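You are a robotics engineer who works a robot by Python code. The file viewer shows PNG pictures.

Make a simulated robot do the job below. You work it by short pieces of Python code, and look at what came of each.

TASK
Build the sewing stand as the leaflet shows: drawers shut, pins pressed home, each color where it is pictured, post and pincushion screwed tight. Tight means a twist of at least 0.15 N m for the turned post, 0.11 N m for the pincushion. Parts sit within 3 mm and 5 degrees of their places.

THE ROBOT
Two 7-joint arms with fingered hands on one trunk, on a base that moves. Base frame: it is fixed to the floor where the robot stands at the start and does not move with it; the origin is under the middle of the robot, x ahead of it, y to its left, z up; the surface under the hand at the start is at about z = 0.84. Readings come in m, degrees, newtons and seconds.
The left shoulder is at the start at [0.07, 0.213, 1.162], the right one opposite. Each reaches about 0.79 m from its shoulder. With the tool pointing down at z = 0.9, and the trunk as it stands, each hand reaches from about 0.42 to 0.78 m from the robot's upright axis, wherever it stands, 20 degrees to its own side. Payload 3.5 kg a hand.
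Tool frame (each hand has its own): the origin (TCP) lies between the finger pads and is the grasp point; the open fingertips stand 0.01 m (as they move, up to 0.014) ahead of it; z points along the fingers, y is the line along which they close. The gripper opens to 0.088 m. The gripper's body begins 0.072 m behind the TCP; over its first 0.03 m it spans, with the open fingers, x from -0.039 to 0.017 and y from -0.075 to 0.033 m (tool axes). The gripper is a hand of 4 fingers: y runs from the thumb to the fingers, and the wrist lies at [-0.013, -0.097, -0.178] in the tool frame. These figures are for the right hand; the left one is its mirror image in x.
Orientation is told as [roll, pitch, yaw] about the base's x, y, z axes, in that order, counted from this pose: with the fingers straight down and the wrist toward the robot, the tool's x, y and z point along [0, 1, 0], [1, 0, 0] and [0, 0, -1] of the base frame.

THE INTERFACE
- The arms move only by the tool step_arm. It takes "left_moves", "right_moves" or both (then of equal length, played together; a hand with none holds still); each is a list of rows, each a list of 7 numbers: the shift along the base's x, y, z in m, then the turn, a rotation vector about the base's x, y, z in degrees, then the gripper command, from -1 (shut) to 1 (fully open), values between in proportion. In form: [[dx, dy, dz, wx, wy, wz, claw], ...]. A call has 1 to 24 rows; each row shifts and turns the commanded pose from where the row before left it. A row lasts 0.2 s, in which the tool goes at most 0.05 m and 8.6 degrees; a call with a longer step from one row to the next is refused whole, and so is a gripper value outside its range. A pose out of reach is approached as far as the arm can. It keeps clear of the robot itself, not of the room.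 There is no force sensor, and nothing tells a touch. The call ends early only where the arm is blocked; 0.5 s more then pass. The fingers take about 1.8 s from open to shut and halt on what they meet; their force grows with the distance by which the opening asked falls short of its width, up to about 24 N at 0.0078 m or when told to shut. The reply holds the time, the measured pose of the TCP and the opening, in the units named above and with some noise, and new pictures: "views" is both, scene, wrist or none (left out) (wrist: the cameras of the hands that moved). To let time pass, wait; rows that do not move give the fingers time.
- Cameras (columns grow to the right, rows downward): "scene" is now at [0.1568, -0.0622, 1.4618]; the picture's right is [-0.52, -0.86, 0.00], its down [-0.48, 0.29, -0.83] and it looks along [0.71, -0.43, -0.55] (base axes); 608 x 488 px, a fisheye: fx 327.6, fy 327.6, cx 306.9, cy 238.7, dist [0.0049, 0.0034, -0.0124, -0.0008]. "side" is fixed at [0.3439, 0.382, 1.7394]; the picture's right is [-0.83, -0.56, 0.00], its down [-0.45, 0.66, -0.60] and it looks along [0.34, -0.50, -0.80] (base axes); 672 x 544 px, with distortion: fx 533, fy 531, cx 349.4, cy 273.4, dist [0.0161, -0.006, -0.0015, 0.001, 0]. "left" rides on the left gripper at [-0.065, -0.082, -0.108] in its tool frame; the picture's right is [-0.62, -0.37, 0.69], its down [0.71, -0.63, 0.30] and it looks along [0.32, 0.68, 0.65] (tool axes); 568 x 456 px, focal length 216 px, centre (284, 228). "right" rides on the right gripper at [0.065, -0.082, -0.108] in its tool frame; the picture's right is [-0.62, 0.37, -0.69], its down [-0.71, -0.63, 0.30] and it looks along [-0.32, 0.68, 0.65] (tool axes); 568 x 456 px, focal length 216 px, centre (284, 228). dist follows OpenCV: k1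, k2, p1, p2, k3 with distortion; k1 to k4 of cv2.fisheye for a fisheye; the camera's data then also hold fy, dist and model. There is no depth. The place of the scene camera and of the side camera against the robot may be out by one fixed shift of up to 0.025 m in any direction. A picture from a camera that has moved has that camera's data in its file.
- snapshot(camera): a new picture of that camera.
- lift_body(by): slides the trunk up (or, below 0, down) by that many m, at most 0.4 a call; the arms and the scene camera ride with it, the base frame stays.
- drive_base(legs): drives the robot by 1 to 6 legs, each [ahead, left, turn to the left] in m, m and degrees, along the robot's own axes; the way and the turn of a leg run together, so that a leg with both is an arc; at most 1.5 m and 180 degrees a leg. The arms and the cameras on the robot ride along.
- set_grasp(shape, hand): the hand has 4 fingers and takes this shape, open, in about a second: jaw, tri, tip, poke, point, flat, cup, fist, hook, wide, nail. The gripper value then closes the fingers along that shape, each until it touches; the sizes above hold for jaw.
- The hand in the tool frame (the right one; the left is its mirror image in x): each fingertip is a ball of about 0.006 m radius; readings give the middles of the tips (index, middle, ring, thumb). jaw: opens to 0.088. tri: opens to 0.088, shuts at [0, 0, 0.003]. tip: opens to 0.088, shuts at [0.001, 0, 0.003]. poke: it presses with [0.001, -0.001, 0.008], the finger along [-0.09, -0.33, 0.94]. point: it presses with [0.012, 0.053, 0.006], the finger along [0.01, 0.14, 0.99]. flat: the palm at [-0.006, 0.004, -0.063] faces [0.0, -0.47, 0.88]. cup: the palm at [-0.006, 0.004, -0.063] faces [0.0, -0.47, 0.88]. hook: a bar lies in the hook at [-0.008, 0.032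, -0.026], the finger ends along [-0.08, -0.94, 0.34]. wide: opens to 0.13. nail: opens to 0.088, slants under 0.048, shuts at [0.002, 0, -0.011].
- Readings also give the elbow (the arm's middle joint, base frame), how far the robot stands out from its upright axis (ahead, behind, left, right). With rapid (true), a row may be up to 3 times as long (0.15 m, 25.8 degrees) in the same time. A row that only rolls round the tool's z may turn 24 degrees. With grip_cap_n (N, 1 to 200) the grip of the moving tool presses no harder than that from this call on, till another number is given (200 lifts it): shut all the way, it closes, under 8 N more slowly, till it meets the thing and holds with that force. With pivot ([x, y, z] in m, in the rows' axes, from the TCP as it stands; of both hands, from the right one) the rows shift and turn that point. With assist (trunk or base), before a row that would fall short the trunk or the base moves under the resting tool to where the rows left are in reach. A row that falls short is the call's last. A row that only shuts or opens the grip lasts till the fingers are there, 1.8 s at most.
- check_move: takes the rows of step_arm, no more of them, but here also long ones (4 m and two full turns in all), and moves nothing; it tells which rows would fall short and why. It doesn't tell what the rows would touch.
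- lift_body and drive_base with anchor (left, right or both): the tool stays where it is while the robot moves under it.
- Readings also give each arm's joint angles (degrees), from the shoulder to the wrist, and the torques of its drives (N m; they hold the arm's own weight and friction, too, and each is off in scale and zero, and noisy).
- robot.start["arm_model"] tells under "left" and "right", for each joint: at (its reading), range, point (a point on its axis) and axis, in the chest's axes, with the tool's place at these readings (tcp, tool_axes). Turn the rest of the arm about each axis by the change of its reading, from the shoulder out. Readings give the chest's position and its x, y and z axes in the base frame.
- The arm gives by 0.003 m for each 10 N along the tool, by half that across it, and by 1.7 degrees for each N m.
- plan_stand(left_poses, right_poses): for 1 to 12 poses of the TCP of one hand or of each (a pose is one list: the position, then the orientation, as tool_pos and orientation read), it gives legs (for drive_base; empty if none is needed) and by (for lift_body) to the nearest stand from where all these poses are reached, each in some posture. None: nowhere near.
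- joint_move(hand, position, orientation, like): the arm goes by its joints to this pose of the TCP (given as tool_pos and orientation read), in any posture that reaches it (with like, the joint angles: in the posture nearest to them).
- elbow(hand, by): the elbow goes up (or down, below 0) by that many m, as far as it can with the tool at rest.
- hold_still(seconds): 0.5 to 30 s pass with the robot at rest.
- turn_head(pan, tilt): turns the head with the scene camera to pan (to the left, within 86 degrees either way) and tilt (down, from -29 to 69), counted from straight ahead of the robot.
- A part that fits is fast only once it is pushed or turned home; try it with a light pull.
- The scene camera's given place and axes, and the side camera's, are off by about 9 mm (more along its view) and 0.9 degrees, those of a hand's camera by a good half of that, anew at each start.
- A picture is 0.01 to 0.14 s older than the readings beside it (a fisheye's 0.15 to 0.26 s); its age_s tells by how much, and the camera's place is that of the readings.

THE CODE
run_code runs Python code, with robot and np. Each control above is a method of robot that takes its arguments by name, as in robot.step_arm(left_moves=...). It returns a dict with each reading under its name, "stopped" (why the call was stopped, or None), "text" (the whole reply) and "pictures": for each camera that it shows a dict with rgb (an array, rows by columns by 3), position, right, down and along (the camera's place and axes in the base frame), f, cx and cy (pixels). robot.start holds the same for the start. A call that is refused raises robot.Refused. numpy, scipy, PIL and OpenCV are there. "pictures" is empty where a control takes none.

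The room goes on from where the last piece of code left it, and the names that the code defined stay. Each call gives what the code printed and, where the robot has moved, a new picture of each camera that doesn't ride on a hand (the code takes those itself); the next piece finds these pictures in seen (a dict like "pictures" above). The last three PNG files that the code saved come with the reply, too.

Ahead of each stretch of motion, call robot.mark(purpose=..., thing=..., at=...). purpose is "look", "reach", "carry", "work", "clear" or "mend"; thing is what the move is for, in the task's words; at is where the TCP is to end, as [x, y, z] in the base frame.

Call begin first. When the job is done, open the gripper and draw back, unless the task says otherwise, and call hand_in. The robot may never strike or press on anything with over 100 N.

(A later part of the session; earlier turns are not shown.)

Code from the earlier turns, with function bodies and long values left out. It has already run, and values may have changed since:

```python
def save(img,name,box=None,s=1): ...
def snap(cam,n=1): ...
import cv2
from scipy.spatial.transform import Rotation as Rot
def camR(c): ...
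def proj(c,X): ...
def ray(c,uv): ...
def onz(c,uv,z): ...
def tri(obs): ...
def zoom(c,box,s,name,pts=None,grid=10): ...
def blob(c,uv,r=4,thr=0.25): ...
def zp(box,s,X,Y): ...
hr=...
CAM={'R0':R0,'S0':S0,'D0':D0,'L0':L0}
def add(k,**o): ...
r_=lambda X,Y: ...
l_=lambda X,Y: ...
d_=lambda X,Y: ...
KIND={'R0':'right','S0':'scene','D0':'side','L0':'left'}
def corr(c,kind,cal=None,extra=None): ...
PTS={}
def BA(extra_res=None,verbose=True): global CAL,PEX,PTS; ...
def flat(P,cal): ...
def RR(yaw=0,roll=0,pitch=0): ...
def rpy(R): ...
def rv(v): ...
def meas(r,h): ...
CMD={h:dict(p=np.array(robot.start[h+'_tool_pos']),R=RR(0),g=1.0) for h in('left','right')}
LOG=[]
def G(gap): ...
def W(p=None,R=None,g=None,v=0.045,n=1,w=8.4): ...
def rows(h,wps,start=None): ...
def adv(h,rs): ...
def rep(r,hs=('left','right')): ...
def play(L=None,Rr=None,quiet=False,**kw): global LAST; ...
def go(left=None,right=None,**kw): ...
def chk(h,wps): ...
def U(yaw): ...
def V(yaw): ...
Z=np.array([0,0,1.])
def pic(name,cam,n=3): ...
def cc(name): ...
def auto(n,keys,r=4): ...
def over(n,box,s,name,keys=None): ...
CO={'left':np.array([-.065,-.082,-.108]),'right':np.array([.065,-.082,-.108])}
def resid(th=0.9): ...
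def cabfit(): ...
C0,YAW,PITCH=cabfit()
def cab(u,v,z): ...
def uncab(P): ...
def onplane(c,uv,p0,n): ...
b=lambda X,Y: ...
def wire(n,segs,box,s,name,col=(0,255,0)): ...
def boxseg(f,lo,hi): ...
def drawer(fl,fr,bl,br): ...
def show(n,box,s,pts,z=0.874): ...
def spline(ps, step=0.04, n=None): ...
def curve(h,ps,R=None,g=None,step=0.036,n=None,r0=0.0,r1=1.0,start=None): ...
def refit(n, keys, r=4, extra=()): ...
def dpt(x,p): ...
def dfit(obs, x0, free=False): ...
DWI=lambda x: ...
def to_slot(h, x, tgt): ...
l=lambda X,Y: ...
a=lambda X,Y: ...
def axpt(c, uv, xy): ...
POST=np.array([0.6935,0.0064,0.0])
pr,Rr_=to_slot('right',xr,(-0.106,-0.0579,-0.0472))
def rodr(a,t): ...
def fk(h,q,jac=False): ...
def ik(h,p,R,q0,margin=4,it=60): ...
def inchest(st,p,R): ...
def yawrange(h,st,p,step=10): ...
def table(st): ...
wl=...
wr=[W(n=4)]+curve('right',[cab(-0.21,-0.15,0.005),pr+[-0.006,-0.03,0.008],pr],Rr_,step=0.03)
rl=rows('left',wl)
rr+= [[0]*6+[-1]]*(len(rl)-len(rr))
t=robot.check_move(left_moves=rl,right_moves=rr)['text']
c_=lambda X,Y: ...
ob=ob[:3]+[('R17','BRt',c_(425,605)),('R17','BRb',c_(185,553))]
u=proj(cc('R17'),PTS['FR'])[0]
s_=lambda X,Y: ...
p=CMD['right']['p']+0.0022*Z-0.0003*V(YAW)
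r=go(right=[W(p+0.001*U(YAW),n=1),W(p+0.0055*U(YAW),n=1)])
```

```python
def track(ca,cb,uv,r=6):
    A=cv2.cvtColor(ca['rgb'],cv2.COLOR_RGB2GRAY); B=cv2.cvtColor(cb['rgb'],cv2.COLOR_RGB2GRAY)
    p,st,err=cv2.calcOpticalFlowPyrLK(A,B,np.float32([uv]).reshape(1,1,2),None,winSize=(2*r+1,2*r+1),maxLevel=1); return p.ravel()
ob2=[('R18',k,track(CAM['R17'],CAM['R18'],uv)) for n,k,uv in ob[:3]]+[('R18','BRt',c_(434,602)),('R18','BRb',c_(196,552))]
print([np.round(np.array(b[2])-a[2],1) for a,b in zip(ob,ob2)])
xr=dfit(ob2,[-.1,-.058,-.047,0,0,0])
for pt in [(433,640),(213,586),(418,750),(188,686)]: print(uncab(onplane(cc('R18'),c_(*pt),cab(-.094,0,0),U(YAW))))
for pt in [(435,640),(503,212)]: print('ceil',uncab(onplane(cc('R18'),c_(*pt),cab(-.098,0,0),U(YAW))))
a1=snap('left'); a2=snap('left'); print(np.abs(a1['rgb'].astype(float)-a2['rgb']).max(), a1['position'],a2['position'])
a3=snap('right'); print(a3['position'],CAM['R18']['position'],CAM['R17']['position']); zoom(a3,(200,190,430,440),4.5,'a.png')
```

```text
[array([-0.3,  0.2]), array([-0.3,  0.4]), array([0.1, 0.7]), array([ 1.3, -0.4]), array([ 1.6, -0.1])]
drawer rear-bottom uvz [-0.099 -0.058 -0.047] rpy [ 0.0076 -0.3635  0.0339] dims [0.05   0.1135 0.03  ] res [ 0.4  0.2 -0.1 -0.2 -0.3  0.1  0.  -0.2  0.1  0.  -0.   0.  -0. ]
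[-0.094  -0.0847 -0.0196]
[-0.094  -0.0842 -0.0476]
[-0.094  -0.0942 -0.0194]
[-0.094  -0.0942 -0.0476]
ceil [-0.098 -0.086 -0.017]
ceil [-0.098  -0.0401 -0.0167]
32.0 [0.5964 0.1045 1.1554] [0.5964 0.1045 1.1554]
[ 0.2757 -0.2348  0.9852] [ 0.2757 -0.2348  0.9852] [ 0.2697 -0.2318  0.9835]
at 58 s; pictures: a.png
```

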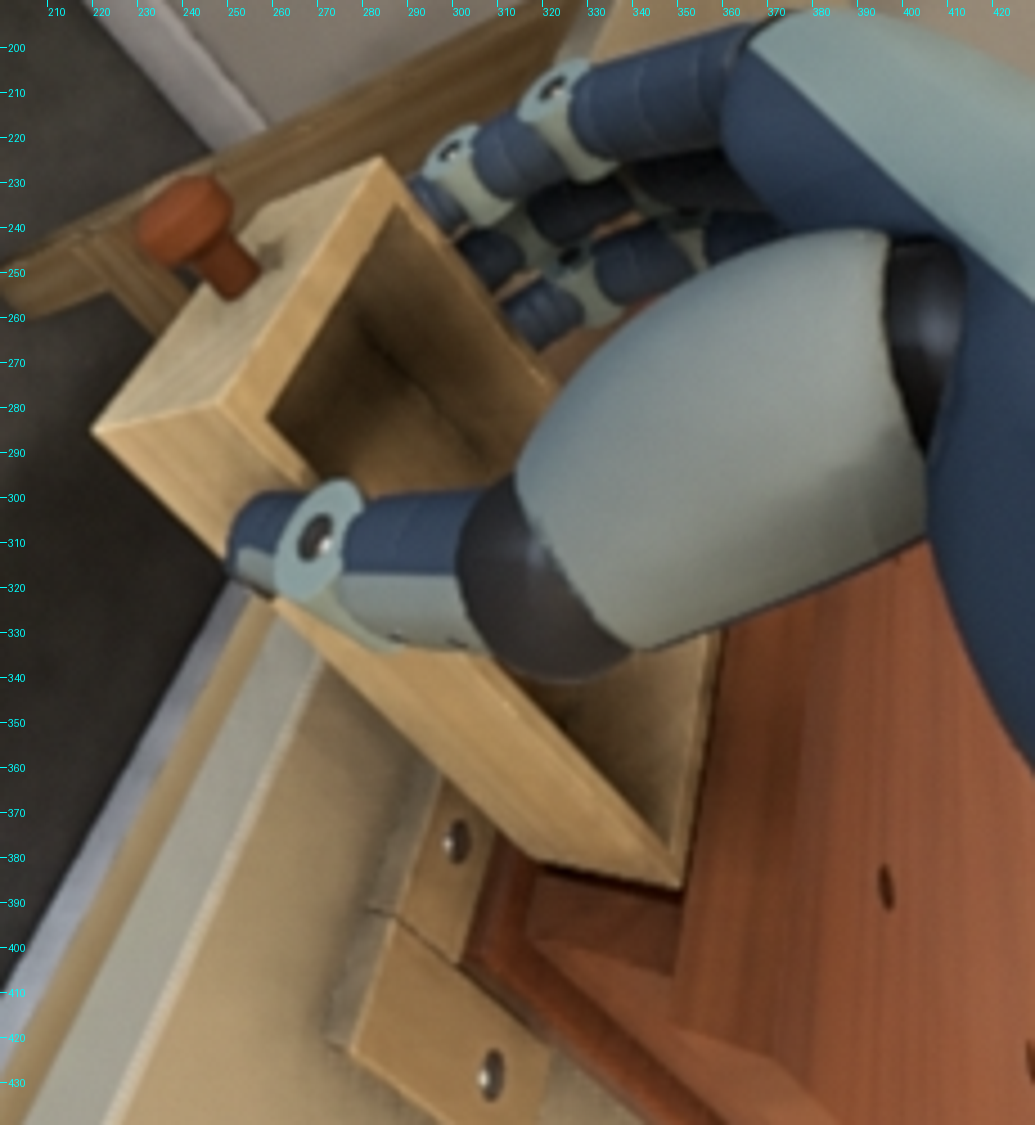

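```python
p=CMD['right']['p']-0.0009*Z+0.0005*V(YAW); u0=uncab(p)[0]
r=go(right=[W(p,n=1),W(p+0.003*U(YAW),n=1),W(p+0.013*U(YAW),n=2)])
pic('R19','right',1); zoom(CAM['R19'],(200,190,430,440),4.5,'a.png')
for n,c in CAM.items():
    if KIND[n] in CO and 'read' in c:
        h=KIND[n]; cm=[x for r_,x in LOG if r_ is c['read']][0][h]; p_,R_=meas(c['read'],h)
        Rn=np.array([[-0.6206,0.3693,-0.6916],[-0.7138,-0.6314,0.3033],[-0.3246,0.6819,0.6554]]).T
        if h=='left': Rn=np.diag([-1,1,1.])@Rn@np.diag([-1,1,1.])
        print(n,'cam-cmd',np.round(1000*(c['position']-cm['p']-cm['R']@CO[h]),1),np.round(np.degrees(Rot.from_matrix(camR(c)@(cm['R']@Rn).T).as_rotvec()),2),'tcp-cmd',np.round(1000*(p_-cm['p']),1),np.round(np.degrees(Rot.from_matrix(R_@cm['R'].T).as_rotvec()),2))
```

```text
right t 60.6 pos [ 0.3636 -0.1636  0.8797] rpy [-1.1, -0.1, 83.0] err mm [-2.2  0.7  0.8] deg [ 0.4  0.1 -0.1] gap 0.0394 q [129.6, 2.8, -21.0, 127.2, -51.3, -6.7, -94.8] tau [11.0, -0.96, -0.83, -1.04, -0.99, -0.13, 0.1]
L1 cam-cmd [ 0.2 -2.2  0.4] [ 0.12 -0.14 -0.12] tcp-cmd [0.  0.3 0.5] [ 0.2 -0.1 -0.1]
R1 cam-cmd [ 1.4 -0.4 -2. ] [-0.07  0.11  0.01] tcp-cmd [ 0.2  0.2 -1.4] [-0.12  0.29 -0.  ]
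L2 cam-cmd [ 1.1 -0.9  2. ] [ 0.07  0.08 -0.1 ] tcp-cmd [-0.3 -1.5  1.6] [ 0.06  0.19 -0.  ]
R2 cam-cmd [1.9 0.6 0. ] [ 0.04  0.15 -0.16] tcp-cmd [-0.5 -1.1 -0.4] [-0.17  0.23 -0.2 ]
L3 cam-cmd [ 2.4 -1.7  0.5] [0.06 0.25 0.23] tcp-cmd [ 0.1 -1.5 -0.9] [0.08 0.29 0.18]
R3 cam-cmd [-0.2  1.5 -0.4] [0.   0.18 0.04] tcp-cmd [-2.1  1.8  0.1] [-0.18  0.13 -0.07]
L4 cam-cmd [ 0.9 -0.6  0.6] [0.08 0.18 0.21] tcp-cmd [-0.9 -1.3 -0.5] [0.08 0.29 0.18]
R4 cam-cmd [-0.1  1.4 -0.3] [0.01 0.22 0.05] tcp-cmd [-2.1  1.8  0.1] [-0.17  0.23 -0.07]
R5 cam-cmd [2.3 2.5 0.1] [0.25 0.16 0.15] tcp-cmd [0.2 1.2 0. ] [0.12 0.19 0.  ]
L5 cam-cmd [-0.  -0.4 -1. ] [-0.07  0.25  0.18] tcp-cmd [-0.1  0.3 -1.5] [0.08 0.29 0.18]
R6 cam-cmd [1.  0.1 1.5] [0.2  0.06 0.03] tcp-cmd [-1.9  0.7 -0.1] [ 0.   0.  -0.1]
R7 cam-cmd [-0.   1.5  1. ] [ 0.14  0.16 -0.04] tcp-cmd [-2.5  0.3 -0.3] [-0.09  0.11 -0.1 ]
R8 cam-cmd [-0.9  1.2  0.1] [ 0.05  0.13 -0.02] tcp-cmd [-2.3  2.1  0.7] [ 0.01  0.1  -0.1 ]
R9 cam-cmd [-1.3  1.4 -1.2] [ 0.09 -0.04  0.04] tcp-cmd [-1.9  1.6 -0.4] [-0.08  0.11 -0.1 ]
R10 cam-cmd [-4.2  1.8 -0.2] [ 0.11  0.05 -0.04] tcp-cmd [-5.3  0.7 -0.6] [-0.07  0.21 -0.1 ]
L11 cam-cmd [ 1.9 -1.3  3.3] [0.11 0.17 0.04] tcp-cmd [ 0.7 -1.3  1.8] [0.19 0.05 0.08]
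R11 cam-cmd [-0.  -1.4  0.6] [-0.05  0.27  0.16] tcp-cmd [-1.8 -0.4  0.6] [0.03 0.2  0.06]
L12 cam-cmd [ 0.3 -1.4  1.1] [ 0.05 -0.2   0.07] tcp-cmd [ 0.3 -0.6  0.2] [ 0.13 -0.34  0.08]
R12 cam-cmd [ 0.9 -0.3 -0. ] [-0.13  0.29  0.02] tcp-cmd [-0.7  0.   0.3] [-0.06  0.21  0.16]
L13 cam-cmd [ 0.5 -1.1  0.1] [-0.09 -0.13 -0.09] tcp-cmd [ 0.1  0.9 -0.7] [ 0.14 -0.25 -0.02]
L14 cam-cmd [ 1.9 -3.2  1.9] [-0.46  0.34 -0.55] tcp-cmd [-2.3 -4.   2.5] [-0.27  0.24 -0.3 ]
R14 cam-cmd [-2.   0.5  1.1] [ 0.33  0.04 -0.22] tcp-cmd [-2.3 -0.4  0.6] [ 0.21  0.07 -0.34]
L15 cam-cmd [-0.6  0.6  1. ] [-0.17 -0.02  0.01] tcp-cmd [-0.5  0.5  2.1] [-0.  -0.   0.1]
L16 cam-cmd [ 0.5 -0.6  1.5] [-0.15  0.02  0.02] tcp-cmd [-0.6 -0.8 -0. ] [-0. -0.  0.]
R17 cam-cmd [-1.1  2.9 -1. ] [ 0.28 -0.02 -0.2 ] tcp-cmd [-2.5  1.9 -2.2] [ 0.27  0.14 -0.24]
L17 cam-cmd [ 3.  -1.1  2.4] [ 0.07  0.14 -0.18] tcp-cmd [1.6 1.  2. ] [-0.16  0.28 -0.3 ]
R18 cam-cmd [-0.5  1.  -1.5] [ 0.24  0.08 -0.16] tcp-cmd [-2.7  2.6  0.2] [ 0.27  0.14 -0.24]
R19 cam-cmd [-2.7  0.2  1.2] [ 0.41 -0.02 -0.12] tcp-cmd [-2.2  0.7  0.8] [ 0.37  0.13 -0.14]
at 61 s; pictures: scene, side, a.png
```

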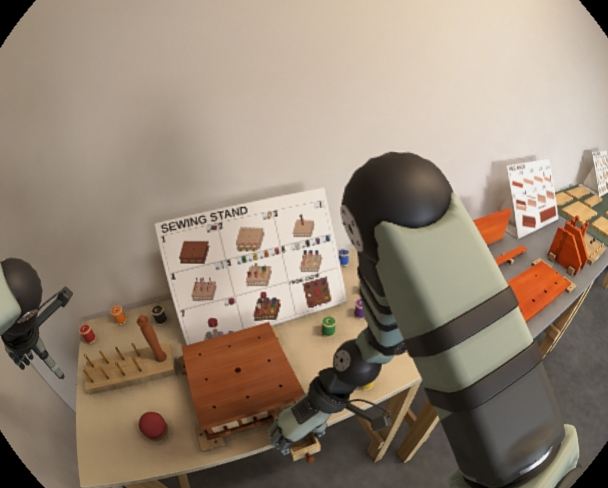

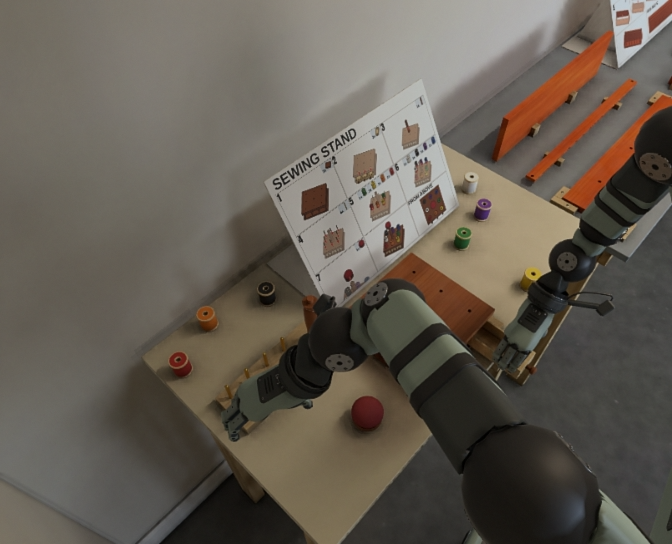

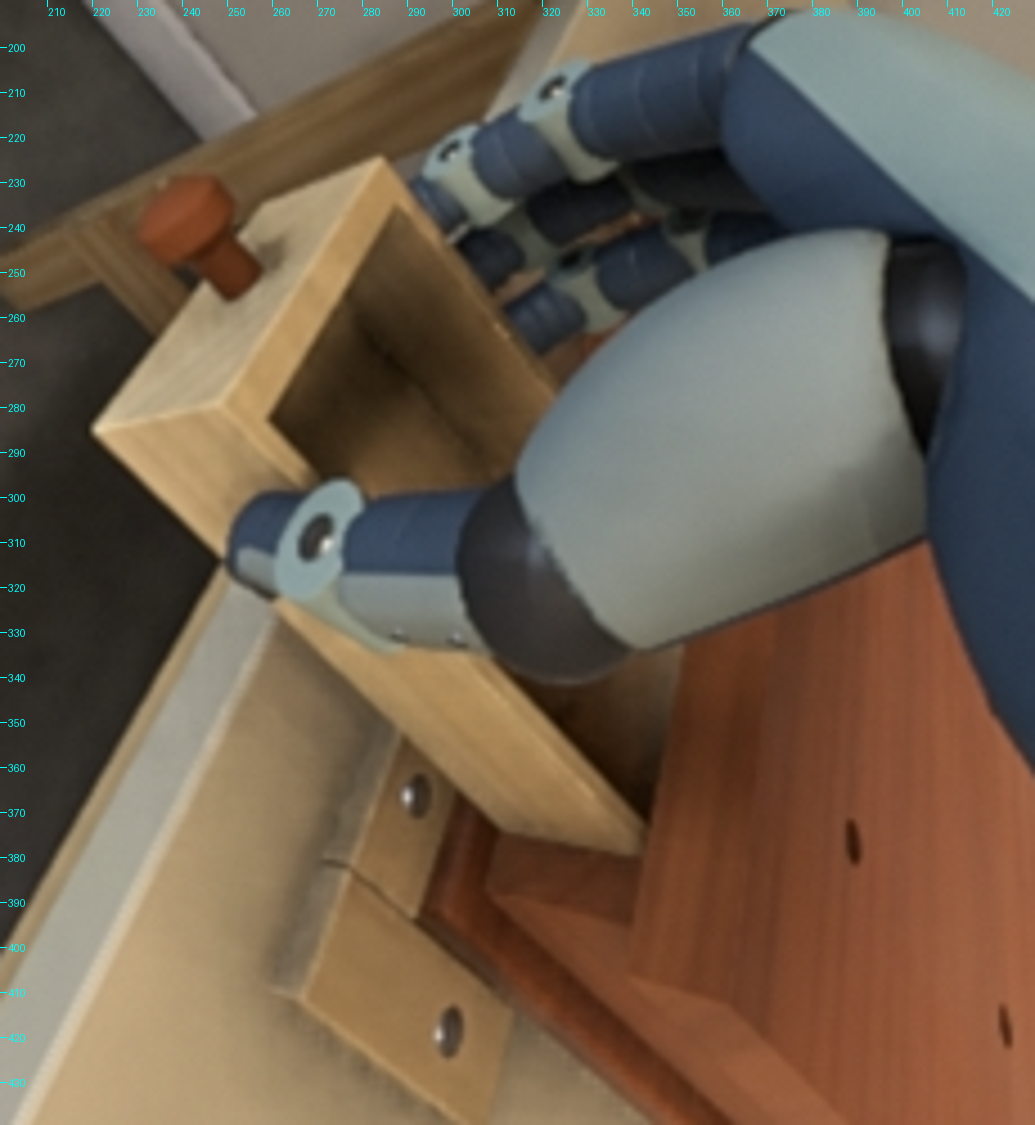

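```python
p=CMD['right']['p']; u0,v0,z0=uncab(p); vv=-0.0612
r=go(right=[W(cab(-0.143,v0,z0),v=0.012),W(n=1),W(g=G(0.066)),W(cab(-0.2,v0,z0),v=0.03),W(cab(-0.222,vv,-0.033),RR(YAW+90),n=1,g=-1),W(cab(-0.222,vv,-0.036),n=1),W(n=5),W(cab(-0.16,vv,-0.036),v=0.016),W(cab(-0.1385,vv,-0.036),v=0.0055)])
print(r['right_fingertips'])
pic('R20','right',1); zoom(CAM['R20'],(230,240,400,400),6,'a.png')
```

```text
right t 69.2 pos [ 0.3994 -0.172   0.8674] rpy [0.4, 0.1, 81.8] err mm [-5.6  2.3 -0.7] deg [-0.   0.4  0.2] gap 0.0 q [125.5, 4.5, -19.7, 116.5, -51.3, -10.8, -87.6] tau [13.03, -0.78, -1.85, -2.76, -0.25, 0.68, -0.02]
[[0.0049, -0.0038, 0.0016], [-0.0121, 0.0036, 0.0046], [-0.0232, 0.0082, -0.0006], [-0.0025, 0.0039, -0.0011]]
at 70 s; pictures: scene, side, a.png
```

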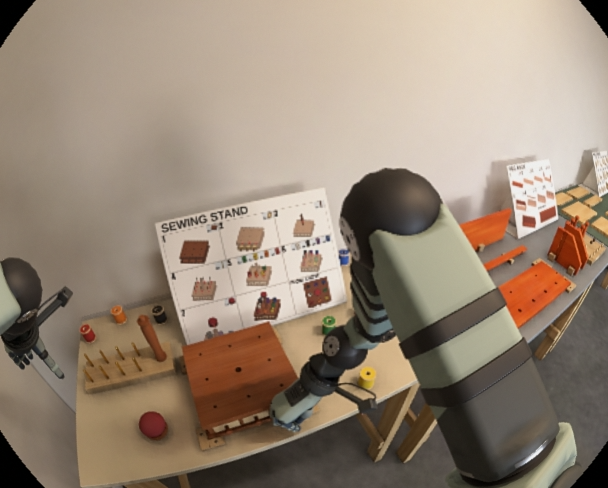

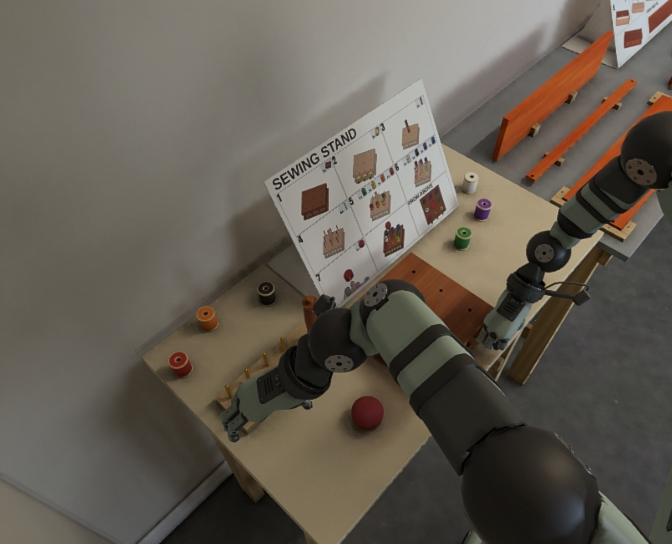

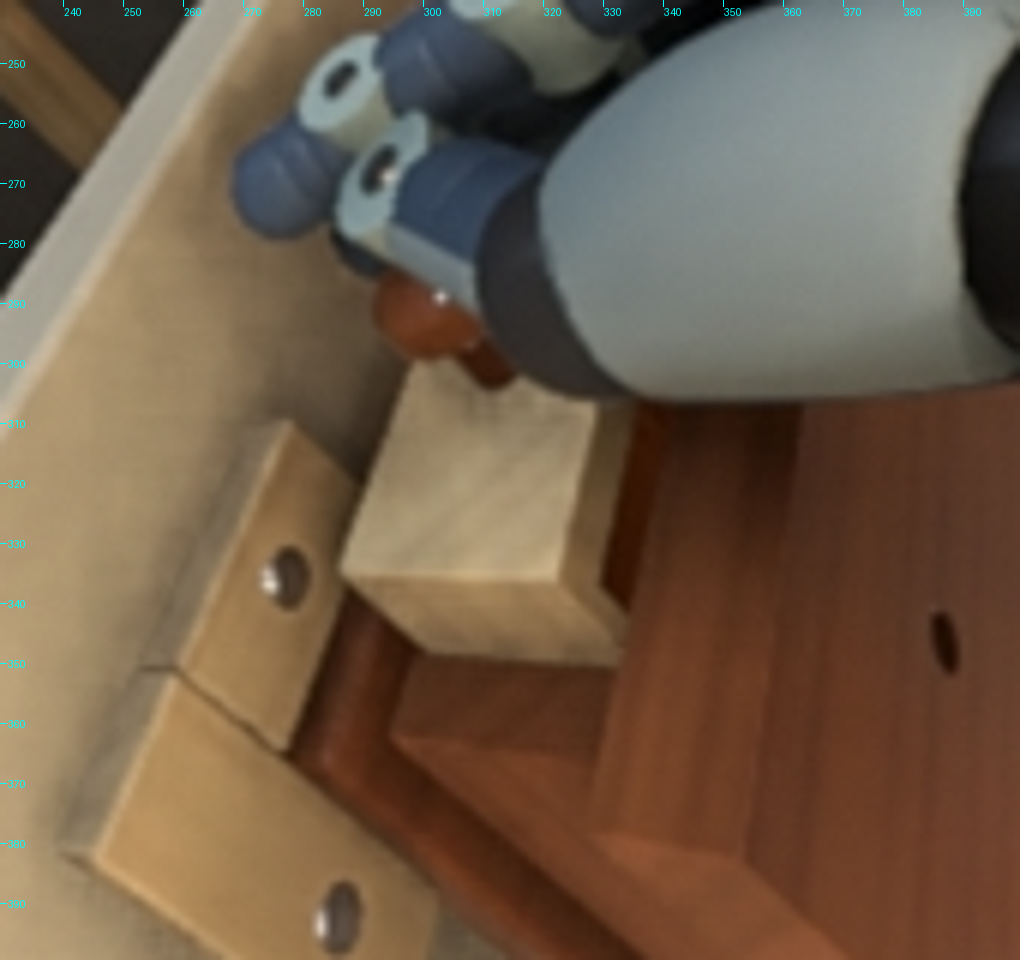

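```python
robot.mark(purpose='mend',thing='drawer',at=list(cab(-0.139,vv,-0.036)))
r=go(right=[W(cab(-0.168,vv,-0.036),n=2),W(n=1)]); print(r['right_fingertips'])
if r['right_fingertips'][2][1]<0.004:
    r=go(right=[W(cab(-0.149,vv,-0.036),v=0.007),W(cab(-0.139,vv,-0.036),v=0.004)]); print(r['right_fingertips'])
pic('R20','right',1); zoom(CAM['R20'],(230,240,400,400),6,'a.png')
```

```text
right t 71.7 pos [ 0.3737 -0.1698  0.8675] rpy [0.1, 0.0, 81.5] err mm [-2.1  0.2 -0.6] deg [ 0.   0.1 -0.1] gap 0.0 q [127.0, 4.0, -20.8, 123.5, -51.3, -7.4, -92.2] tau [10.97, -1.3, -0.38, -0.73, -1.02, -0.15, 0.07]
[[0.0049, -0.0038, 0.0016], [-0.0117, 0.0009, 0.0027], [-0.0224, 0.0053, -0.0008], [-0.0022, 0.0059, -0.002]]
at 73 s; pictures: scene, side, a.png
```

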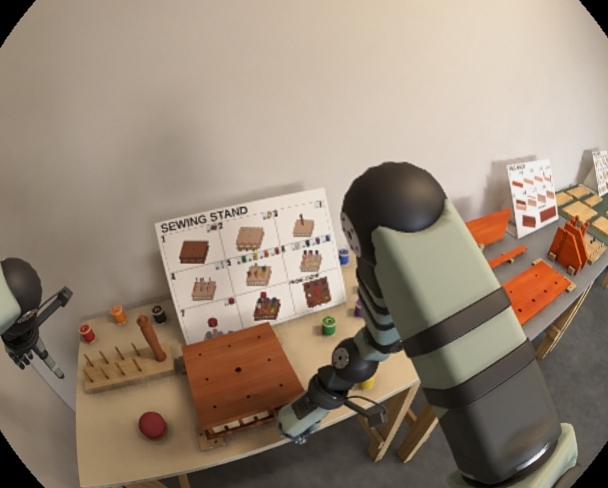

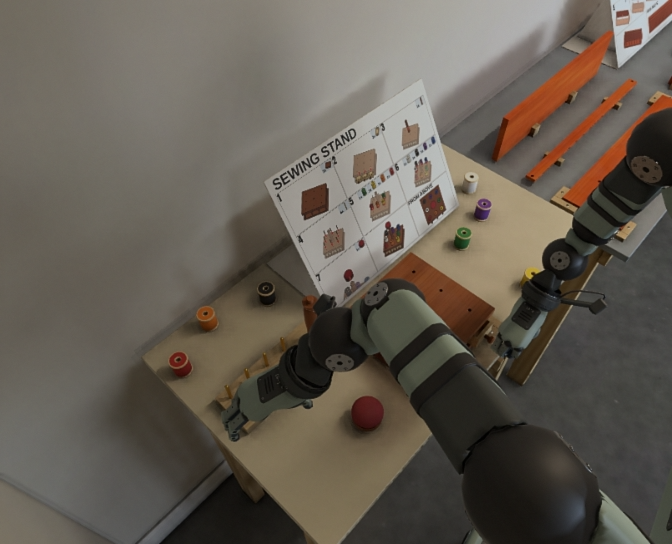

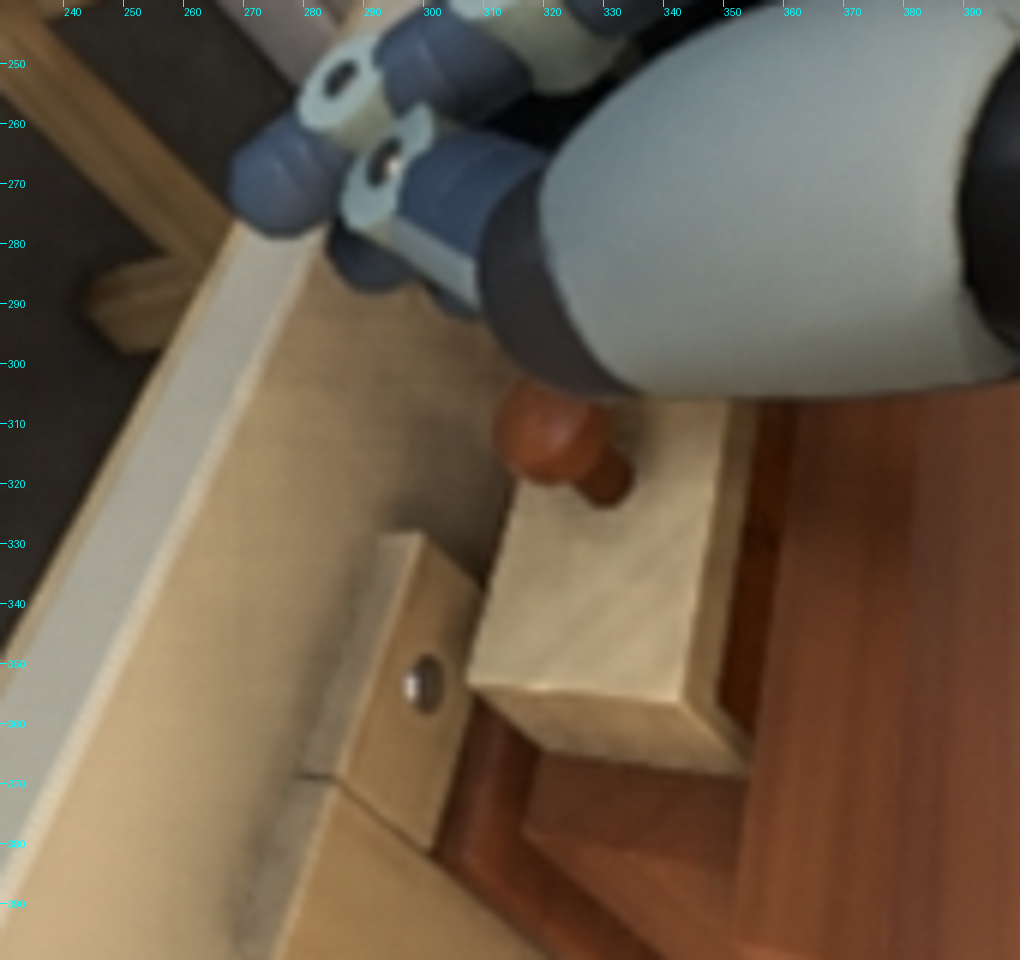

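```python
vv=-0.067
r=go(right=[W(cab(-0.165,vv,-0.036),n=1),W(cab(-0.149,vv,-0.036),v=0.007),W(cab(-0.139,vv,-0.036),v=0.004)]); print(r['right_fingertips'])
pic('R20','right',1); zoom(CAM['R20'],(230,240,400,400),6,'a.png')
```

```text
right t 76.4 pos [ 0.3989 -0.1796  0.8676] rpy [0.2, 0.0, 81.5] err mm [-4.8  0.3 -0.5] deg [ 0.   0.2 -0.1] gap 0.0 q [125.8, 5.4, -20.5, 116.5, -51.3, -11.3, -88.4] tau [11.47, -1.48, -0.24, -1.35, -0.95, 0.0, 0.05]
[[0.0049, -0.0038, 0.0016], [-0.0117, 0.0009, 0.0027], [-0.0224, 0.0053, -0.0008], [-0.0022, 0.0059, -0.002]]
at 77 s; pictures: scene, side, a.png
```

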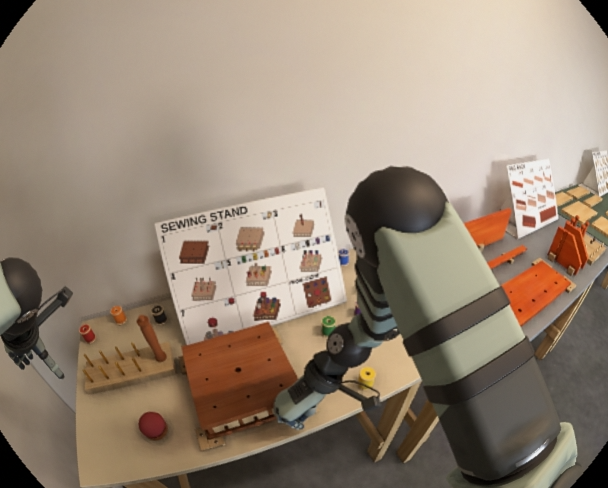

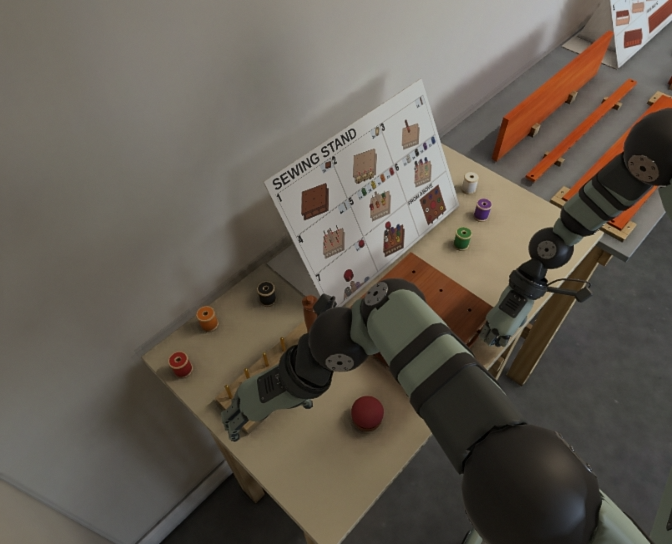

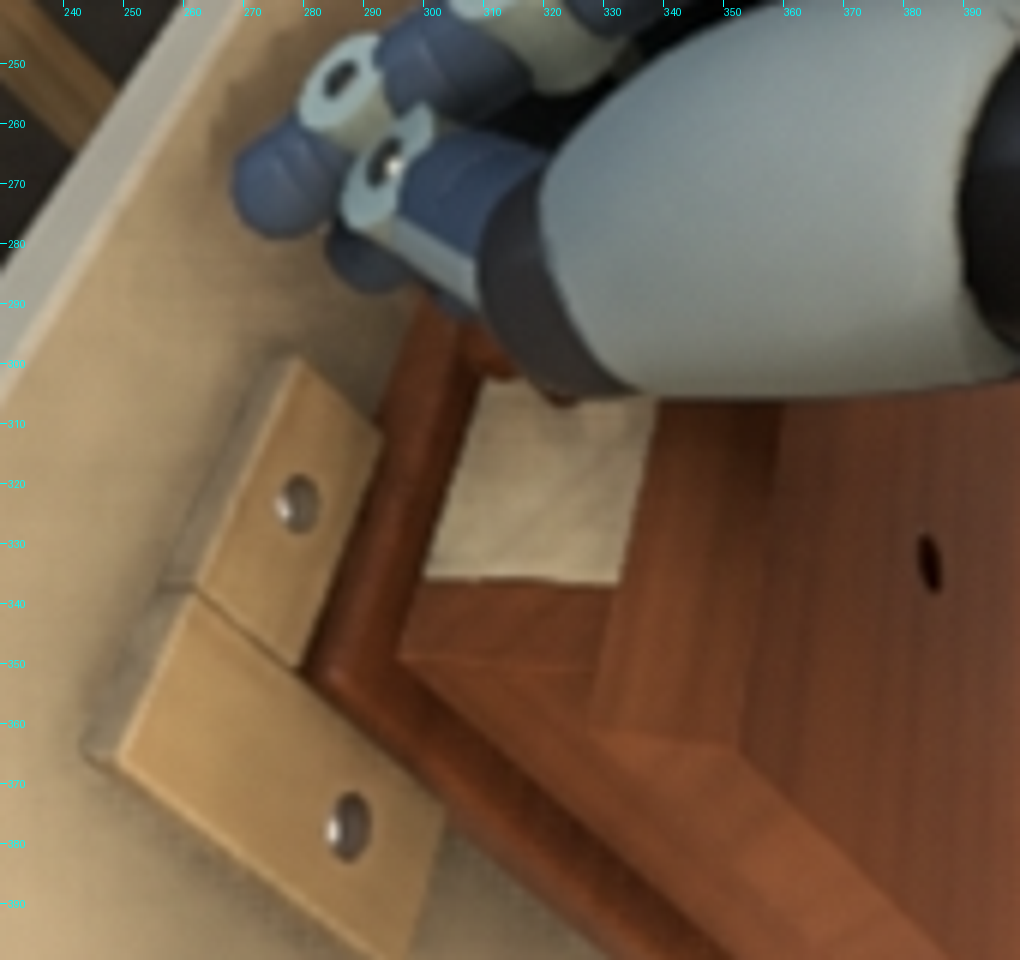

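```python
r=go(right=[W(cab(-0.1372,vv,-0.036),n=1)])
robot.mark(purpose='clear',thing='drawer',at=[0.53,-0.178,0.965])
wr=curve('right',[cab(-0.152,vv,-0.025),cab(-0.14,-0.064,0.04),[0.53,-0.178,0.965]],RR(53),step=0.03); wr[3]['g']=G(0.06)
r=go(right=wr)
pic('R21','right',2)
robot.mark(purpose='reach',thing='turned post',at=[0.6935,0.0064,1.03])
r=robot.drive_base(legs=[[0.068,-0.1155,-8]]); LAST=r; print(r['text'])
```

```text
right t 79.9 pos [ 0.4021 -0.1801  0.8679] rpy [0.2, 0.0, 81.5] err mm [-3.3  0.1 -0.2] deg [ 0.   0.2 -0.1] gap 0.0 q [125.8, 5.4, -20.3, 116.2, -51.3, -11.5, -88.1] tau [11.9, -1.91, -0.37, -2.38, -0.83, 0.3, 0.04]
right t 82.6 pos [ 0.5293 -0.1797  0.9662] rpy [0.0, 0.0, 52.8] err mm [-0.7 -1.7  1.2] deg [ 0.  -0.  -0.2] gap 0.0629 q [136.5, 2.7, -16.4, 101.3, -43.7, -12.2, -46.4] tau [12.72, -1.73, -0.46, -3.32, -0.75, 0.24, 0.01]
time: 85.9
left_tool_pos: [0.6845, 0.0016, 1.0466]
left_orientation: [0.0, 0.0, 39.9]
left_finger_gap: 0.08
left_shape: jaw
left_fingertips: [[-0.0049, 0.0496, 0.0025], [0.0094, 0.0505, 0.0045], [0.0228, 0.0503, 0.0004], [-0.0001, -0.0504, 0.0006]]
left_joint angles: [132.1, 6.4, 36.8, 79.4, 67.4, -14.7, 18.9]
left_joint torques: [14.23, 1.35, 3.91, -2.54, 0.32, 0.41, -0.04]
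left_elbow: [0.3921, 0.0625, 1.3421]
right_tool_pos: [0.5581, -0.373, 0.9648]
right_orientation: [-0.1, -0.1, 44.8]
right_finger_gap: 0.0629
right_shape: jaw
right_fingertips: [[0.005, 0.0358, 0.0042], [-0.0088, 0.0353, 0.0028], [-0.0228, 0.0353, 0.0002], [0.0004, -0.0376, 0.0027]]
right_joint angles: [136.5, 2.7, -16.5, 101.5, -43.7, -12.1, -46.6]
right_joint torques: [13.03, -2.06, -0.3, -3.26, -0.85, 0.24, -0.03]
right_elbow: [0.3192, -0.3957, 1.3573]
trunk travel left (down, up): [-0.724, 0.116]
robot x, y, heading: [0.06, -0.1201, -8.0]
stands out: [0.647, 0.265, 0.299, 0.349]
chest position: [0.0649, -0.1244, 1.1609]
chest axes: [[0.9903, -0.1385, -0.0038], [0.1385, 0.9904, 0.0005], [0.0037, -0.001, 1.0]]
head pan, tilt: [-31.2, 33.6]
at 86 s; pictures: scene, side
```

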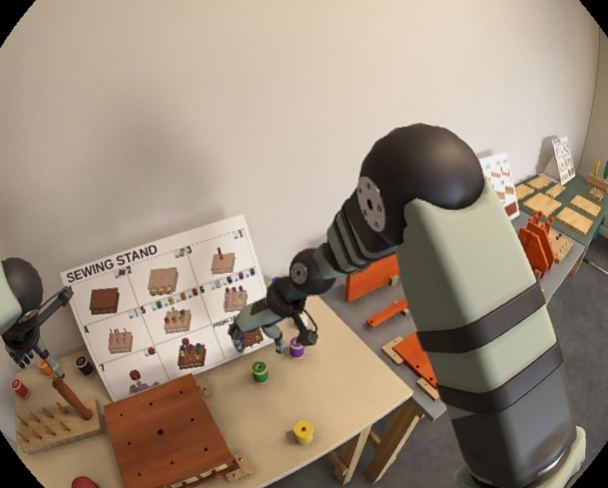

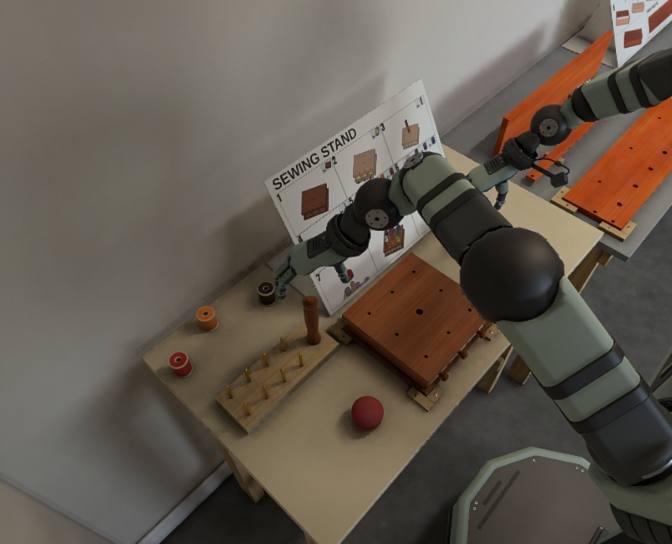

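```python
r1=robot.turn_head(pan=8,tilt=50)
r=robot.set_grasp(shape='tri',hand='left'); LAST=r
print(r['left_fingertips'],r['left_finger_gap'],r['left_tool_pos'],r['right_tool_pos'])
for h in CMD:
    CMD[h]['p']=np.mean([x[h+'_tool_pos'] for x in (r1,r)],0); CMD[h]['R']=rv([0,0,-8])@CMD[h]['R']
CMD['left']['g']=1
LOG.append((r,{h:dict(CMD[h]) for h in CMD})); NLOG=len(LOG)
pic('L22','left'); pic('R22','right'); pic('S22','scene',5); pic('D22','side')
over('L22',(200,60,568,456),3,'a.png'); over('R22',(100,30,400,330),3.5,'b.png'); over('S22',(150,120,450,380),4,'c.png')
```

```text
[[-0.007, 0.0491, 0.002], [0.0083, 0.0494, 0.0028], [0.0213, -0.0058, -0.0447], [-0.0001, -0.0504, 0.0006]] 0.0797 [0.6831, 0.0029, 1.0465] [0.5586, -0.3726, 0.9655]
at 99 s; pictures: scene, side, a.png, b.png, c.png
```

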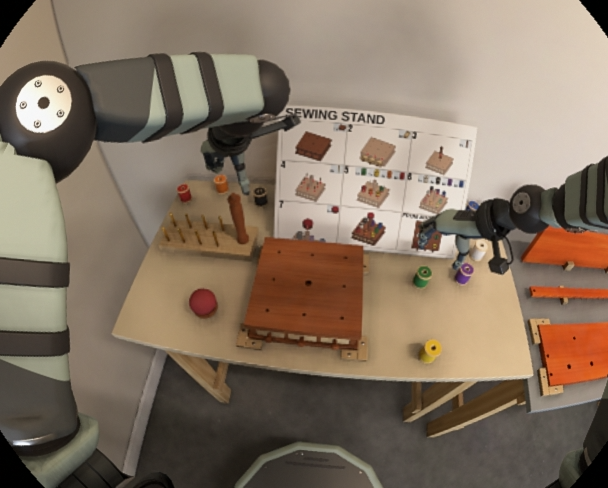

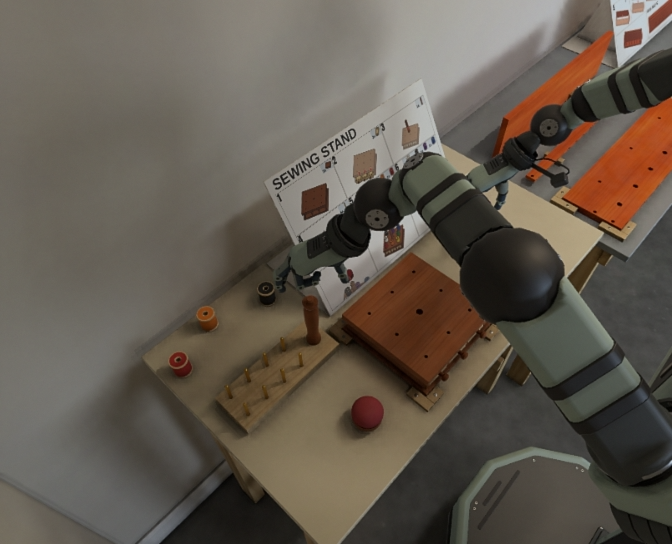

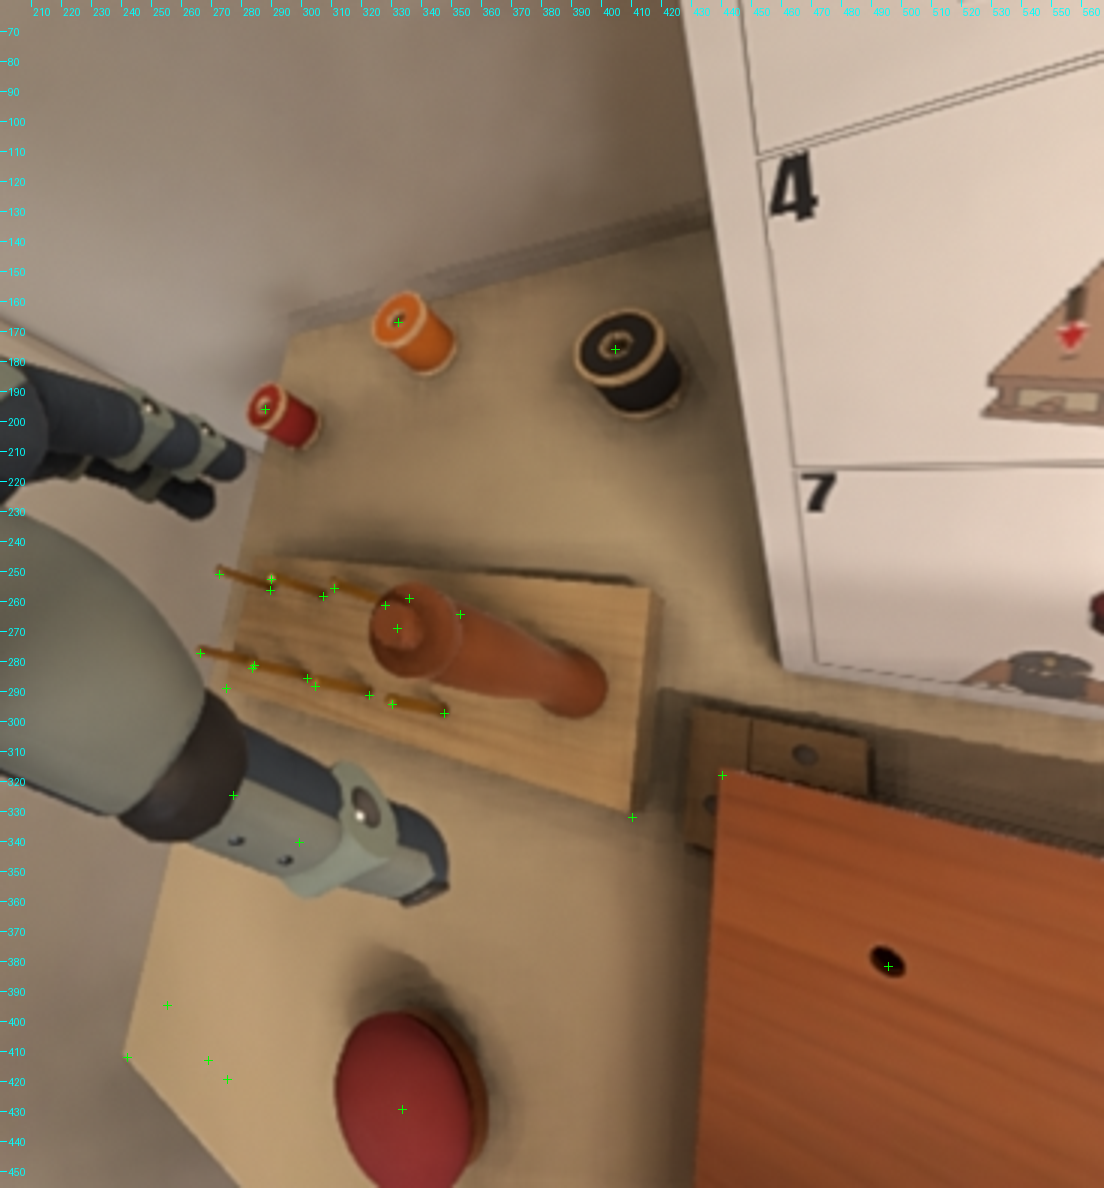

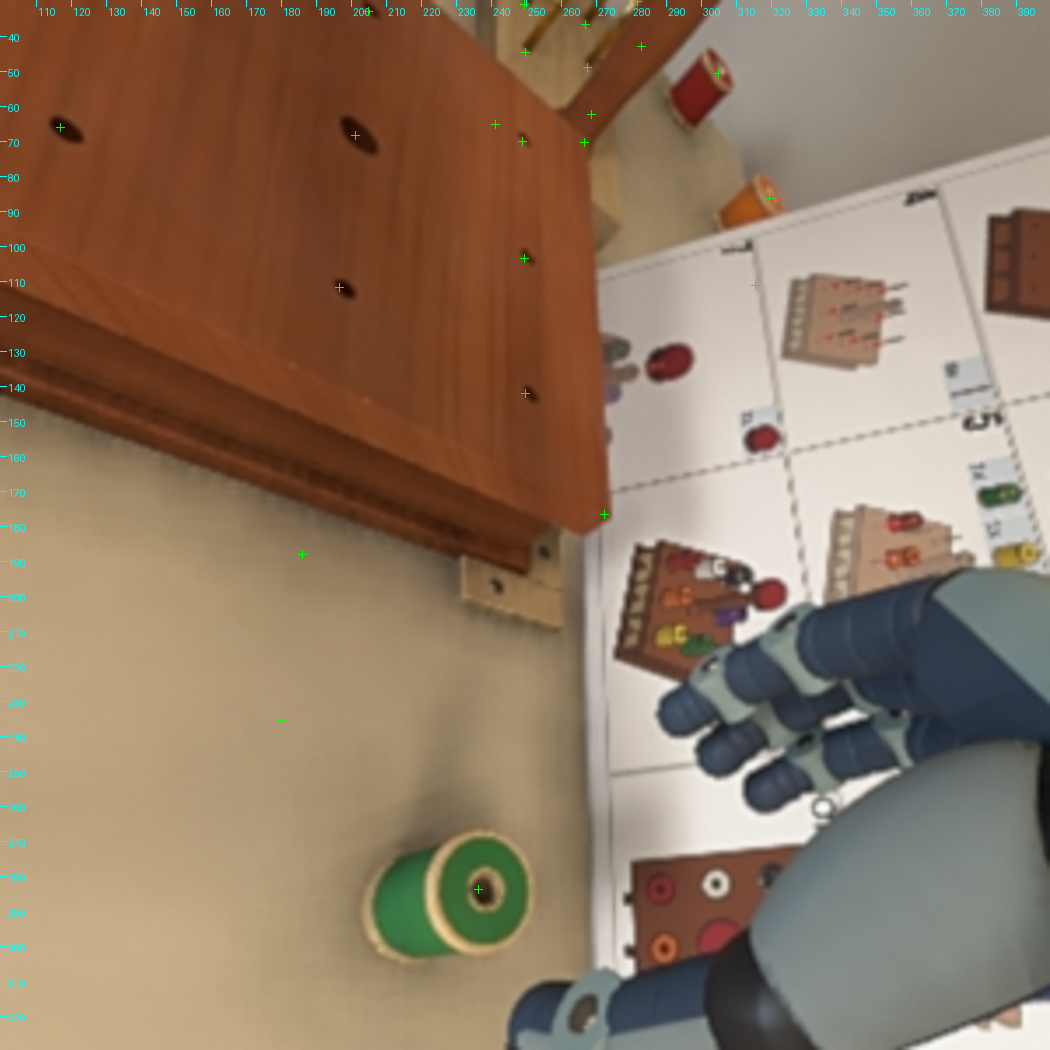

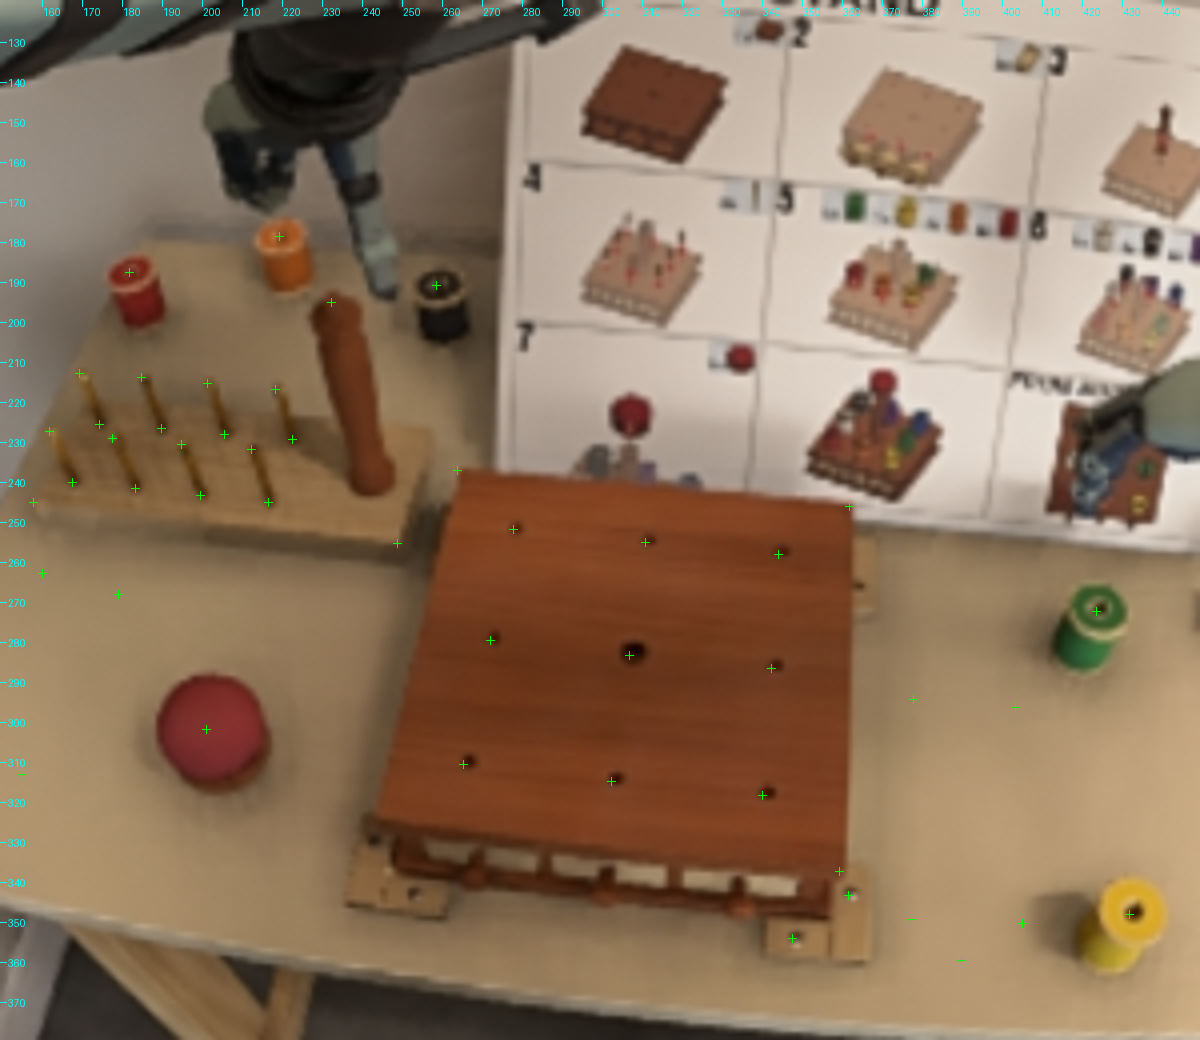

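```python
robot.mark(purpose='reach',thing='turned post',at=list(POST+[0,0,0.964]))
r=go(left=[W(POST+[0,0,1.025],RR(40),G(0.056),n=1),W(POST+[0,0,0.98],n=2),W(POST+[0,0,0.964],n=2)]); print(r['left_fingertips'])
pic('L23','left',2); zoom(CAM['L23'],(200,170,420,380),5,'a.png')
```

```text
left t 102.1 pos [0.6945 0.0076 0.9641] rpy [-0.1, 0.0, 39.9] err mm [1.  1.2 0.1] deg [-0.1 -0.1 -0.1] gap 0.057 q [122.5, 6.6, 34.4, 79.3, 62.1, -7.0, 23.8] tau [14.82, 0.62, 3.81, -2.48, 0.35, 0.35, -0.06]
[[-0.0071, 0.0341, 0.0032], [0.0082, 0.0338, 0.0031], [0.0207, -0.0064, -0.0455], [-0.0001, -0.0348, 0.0031]]
at 102 s; pictures: scene, side, a.png
```

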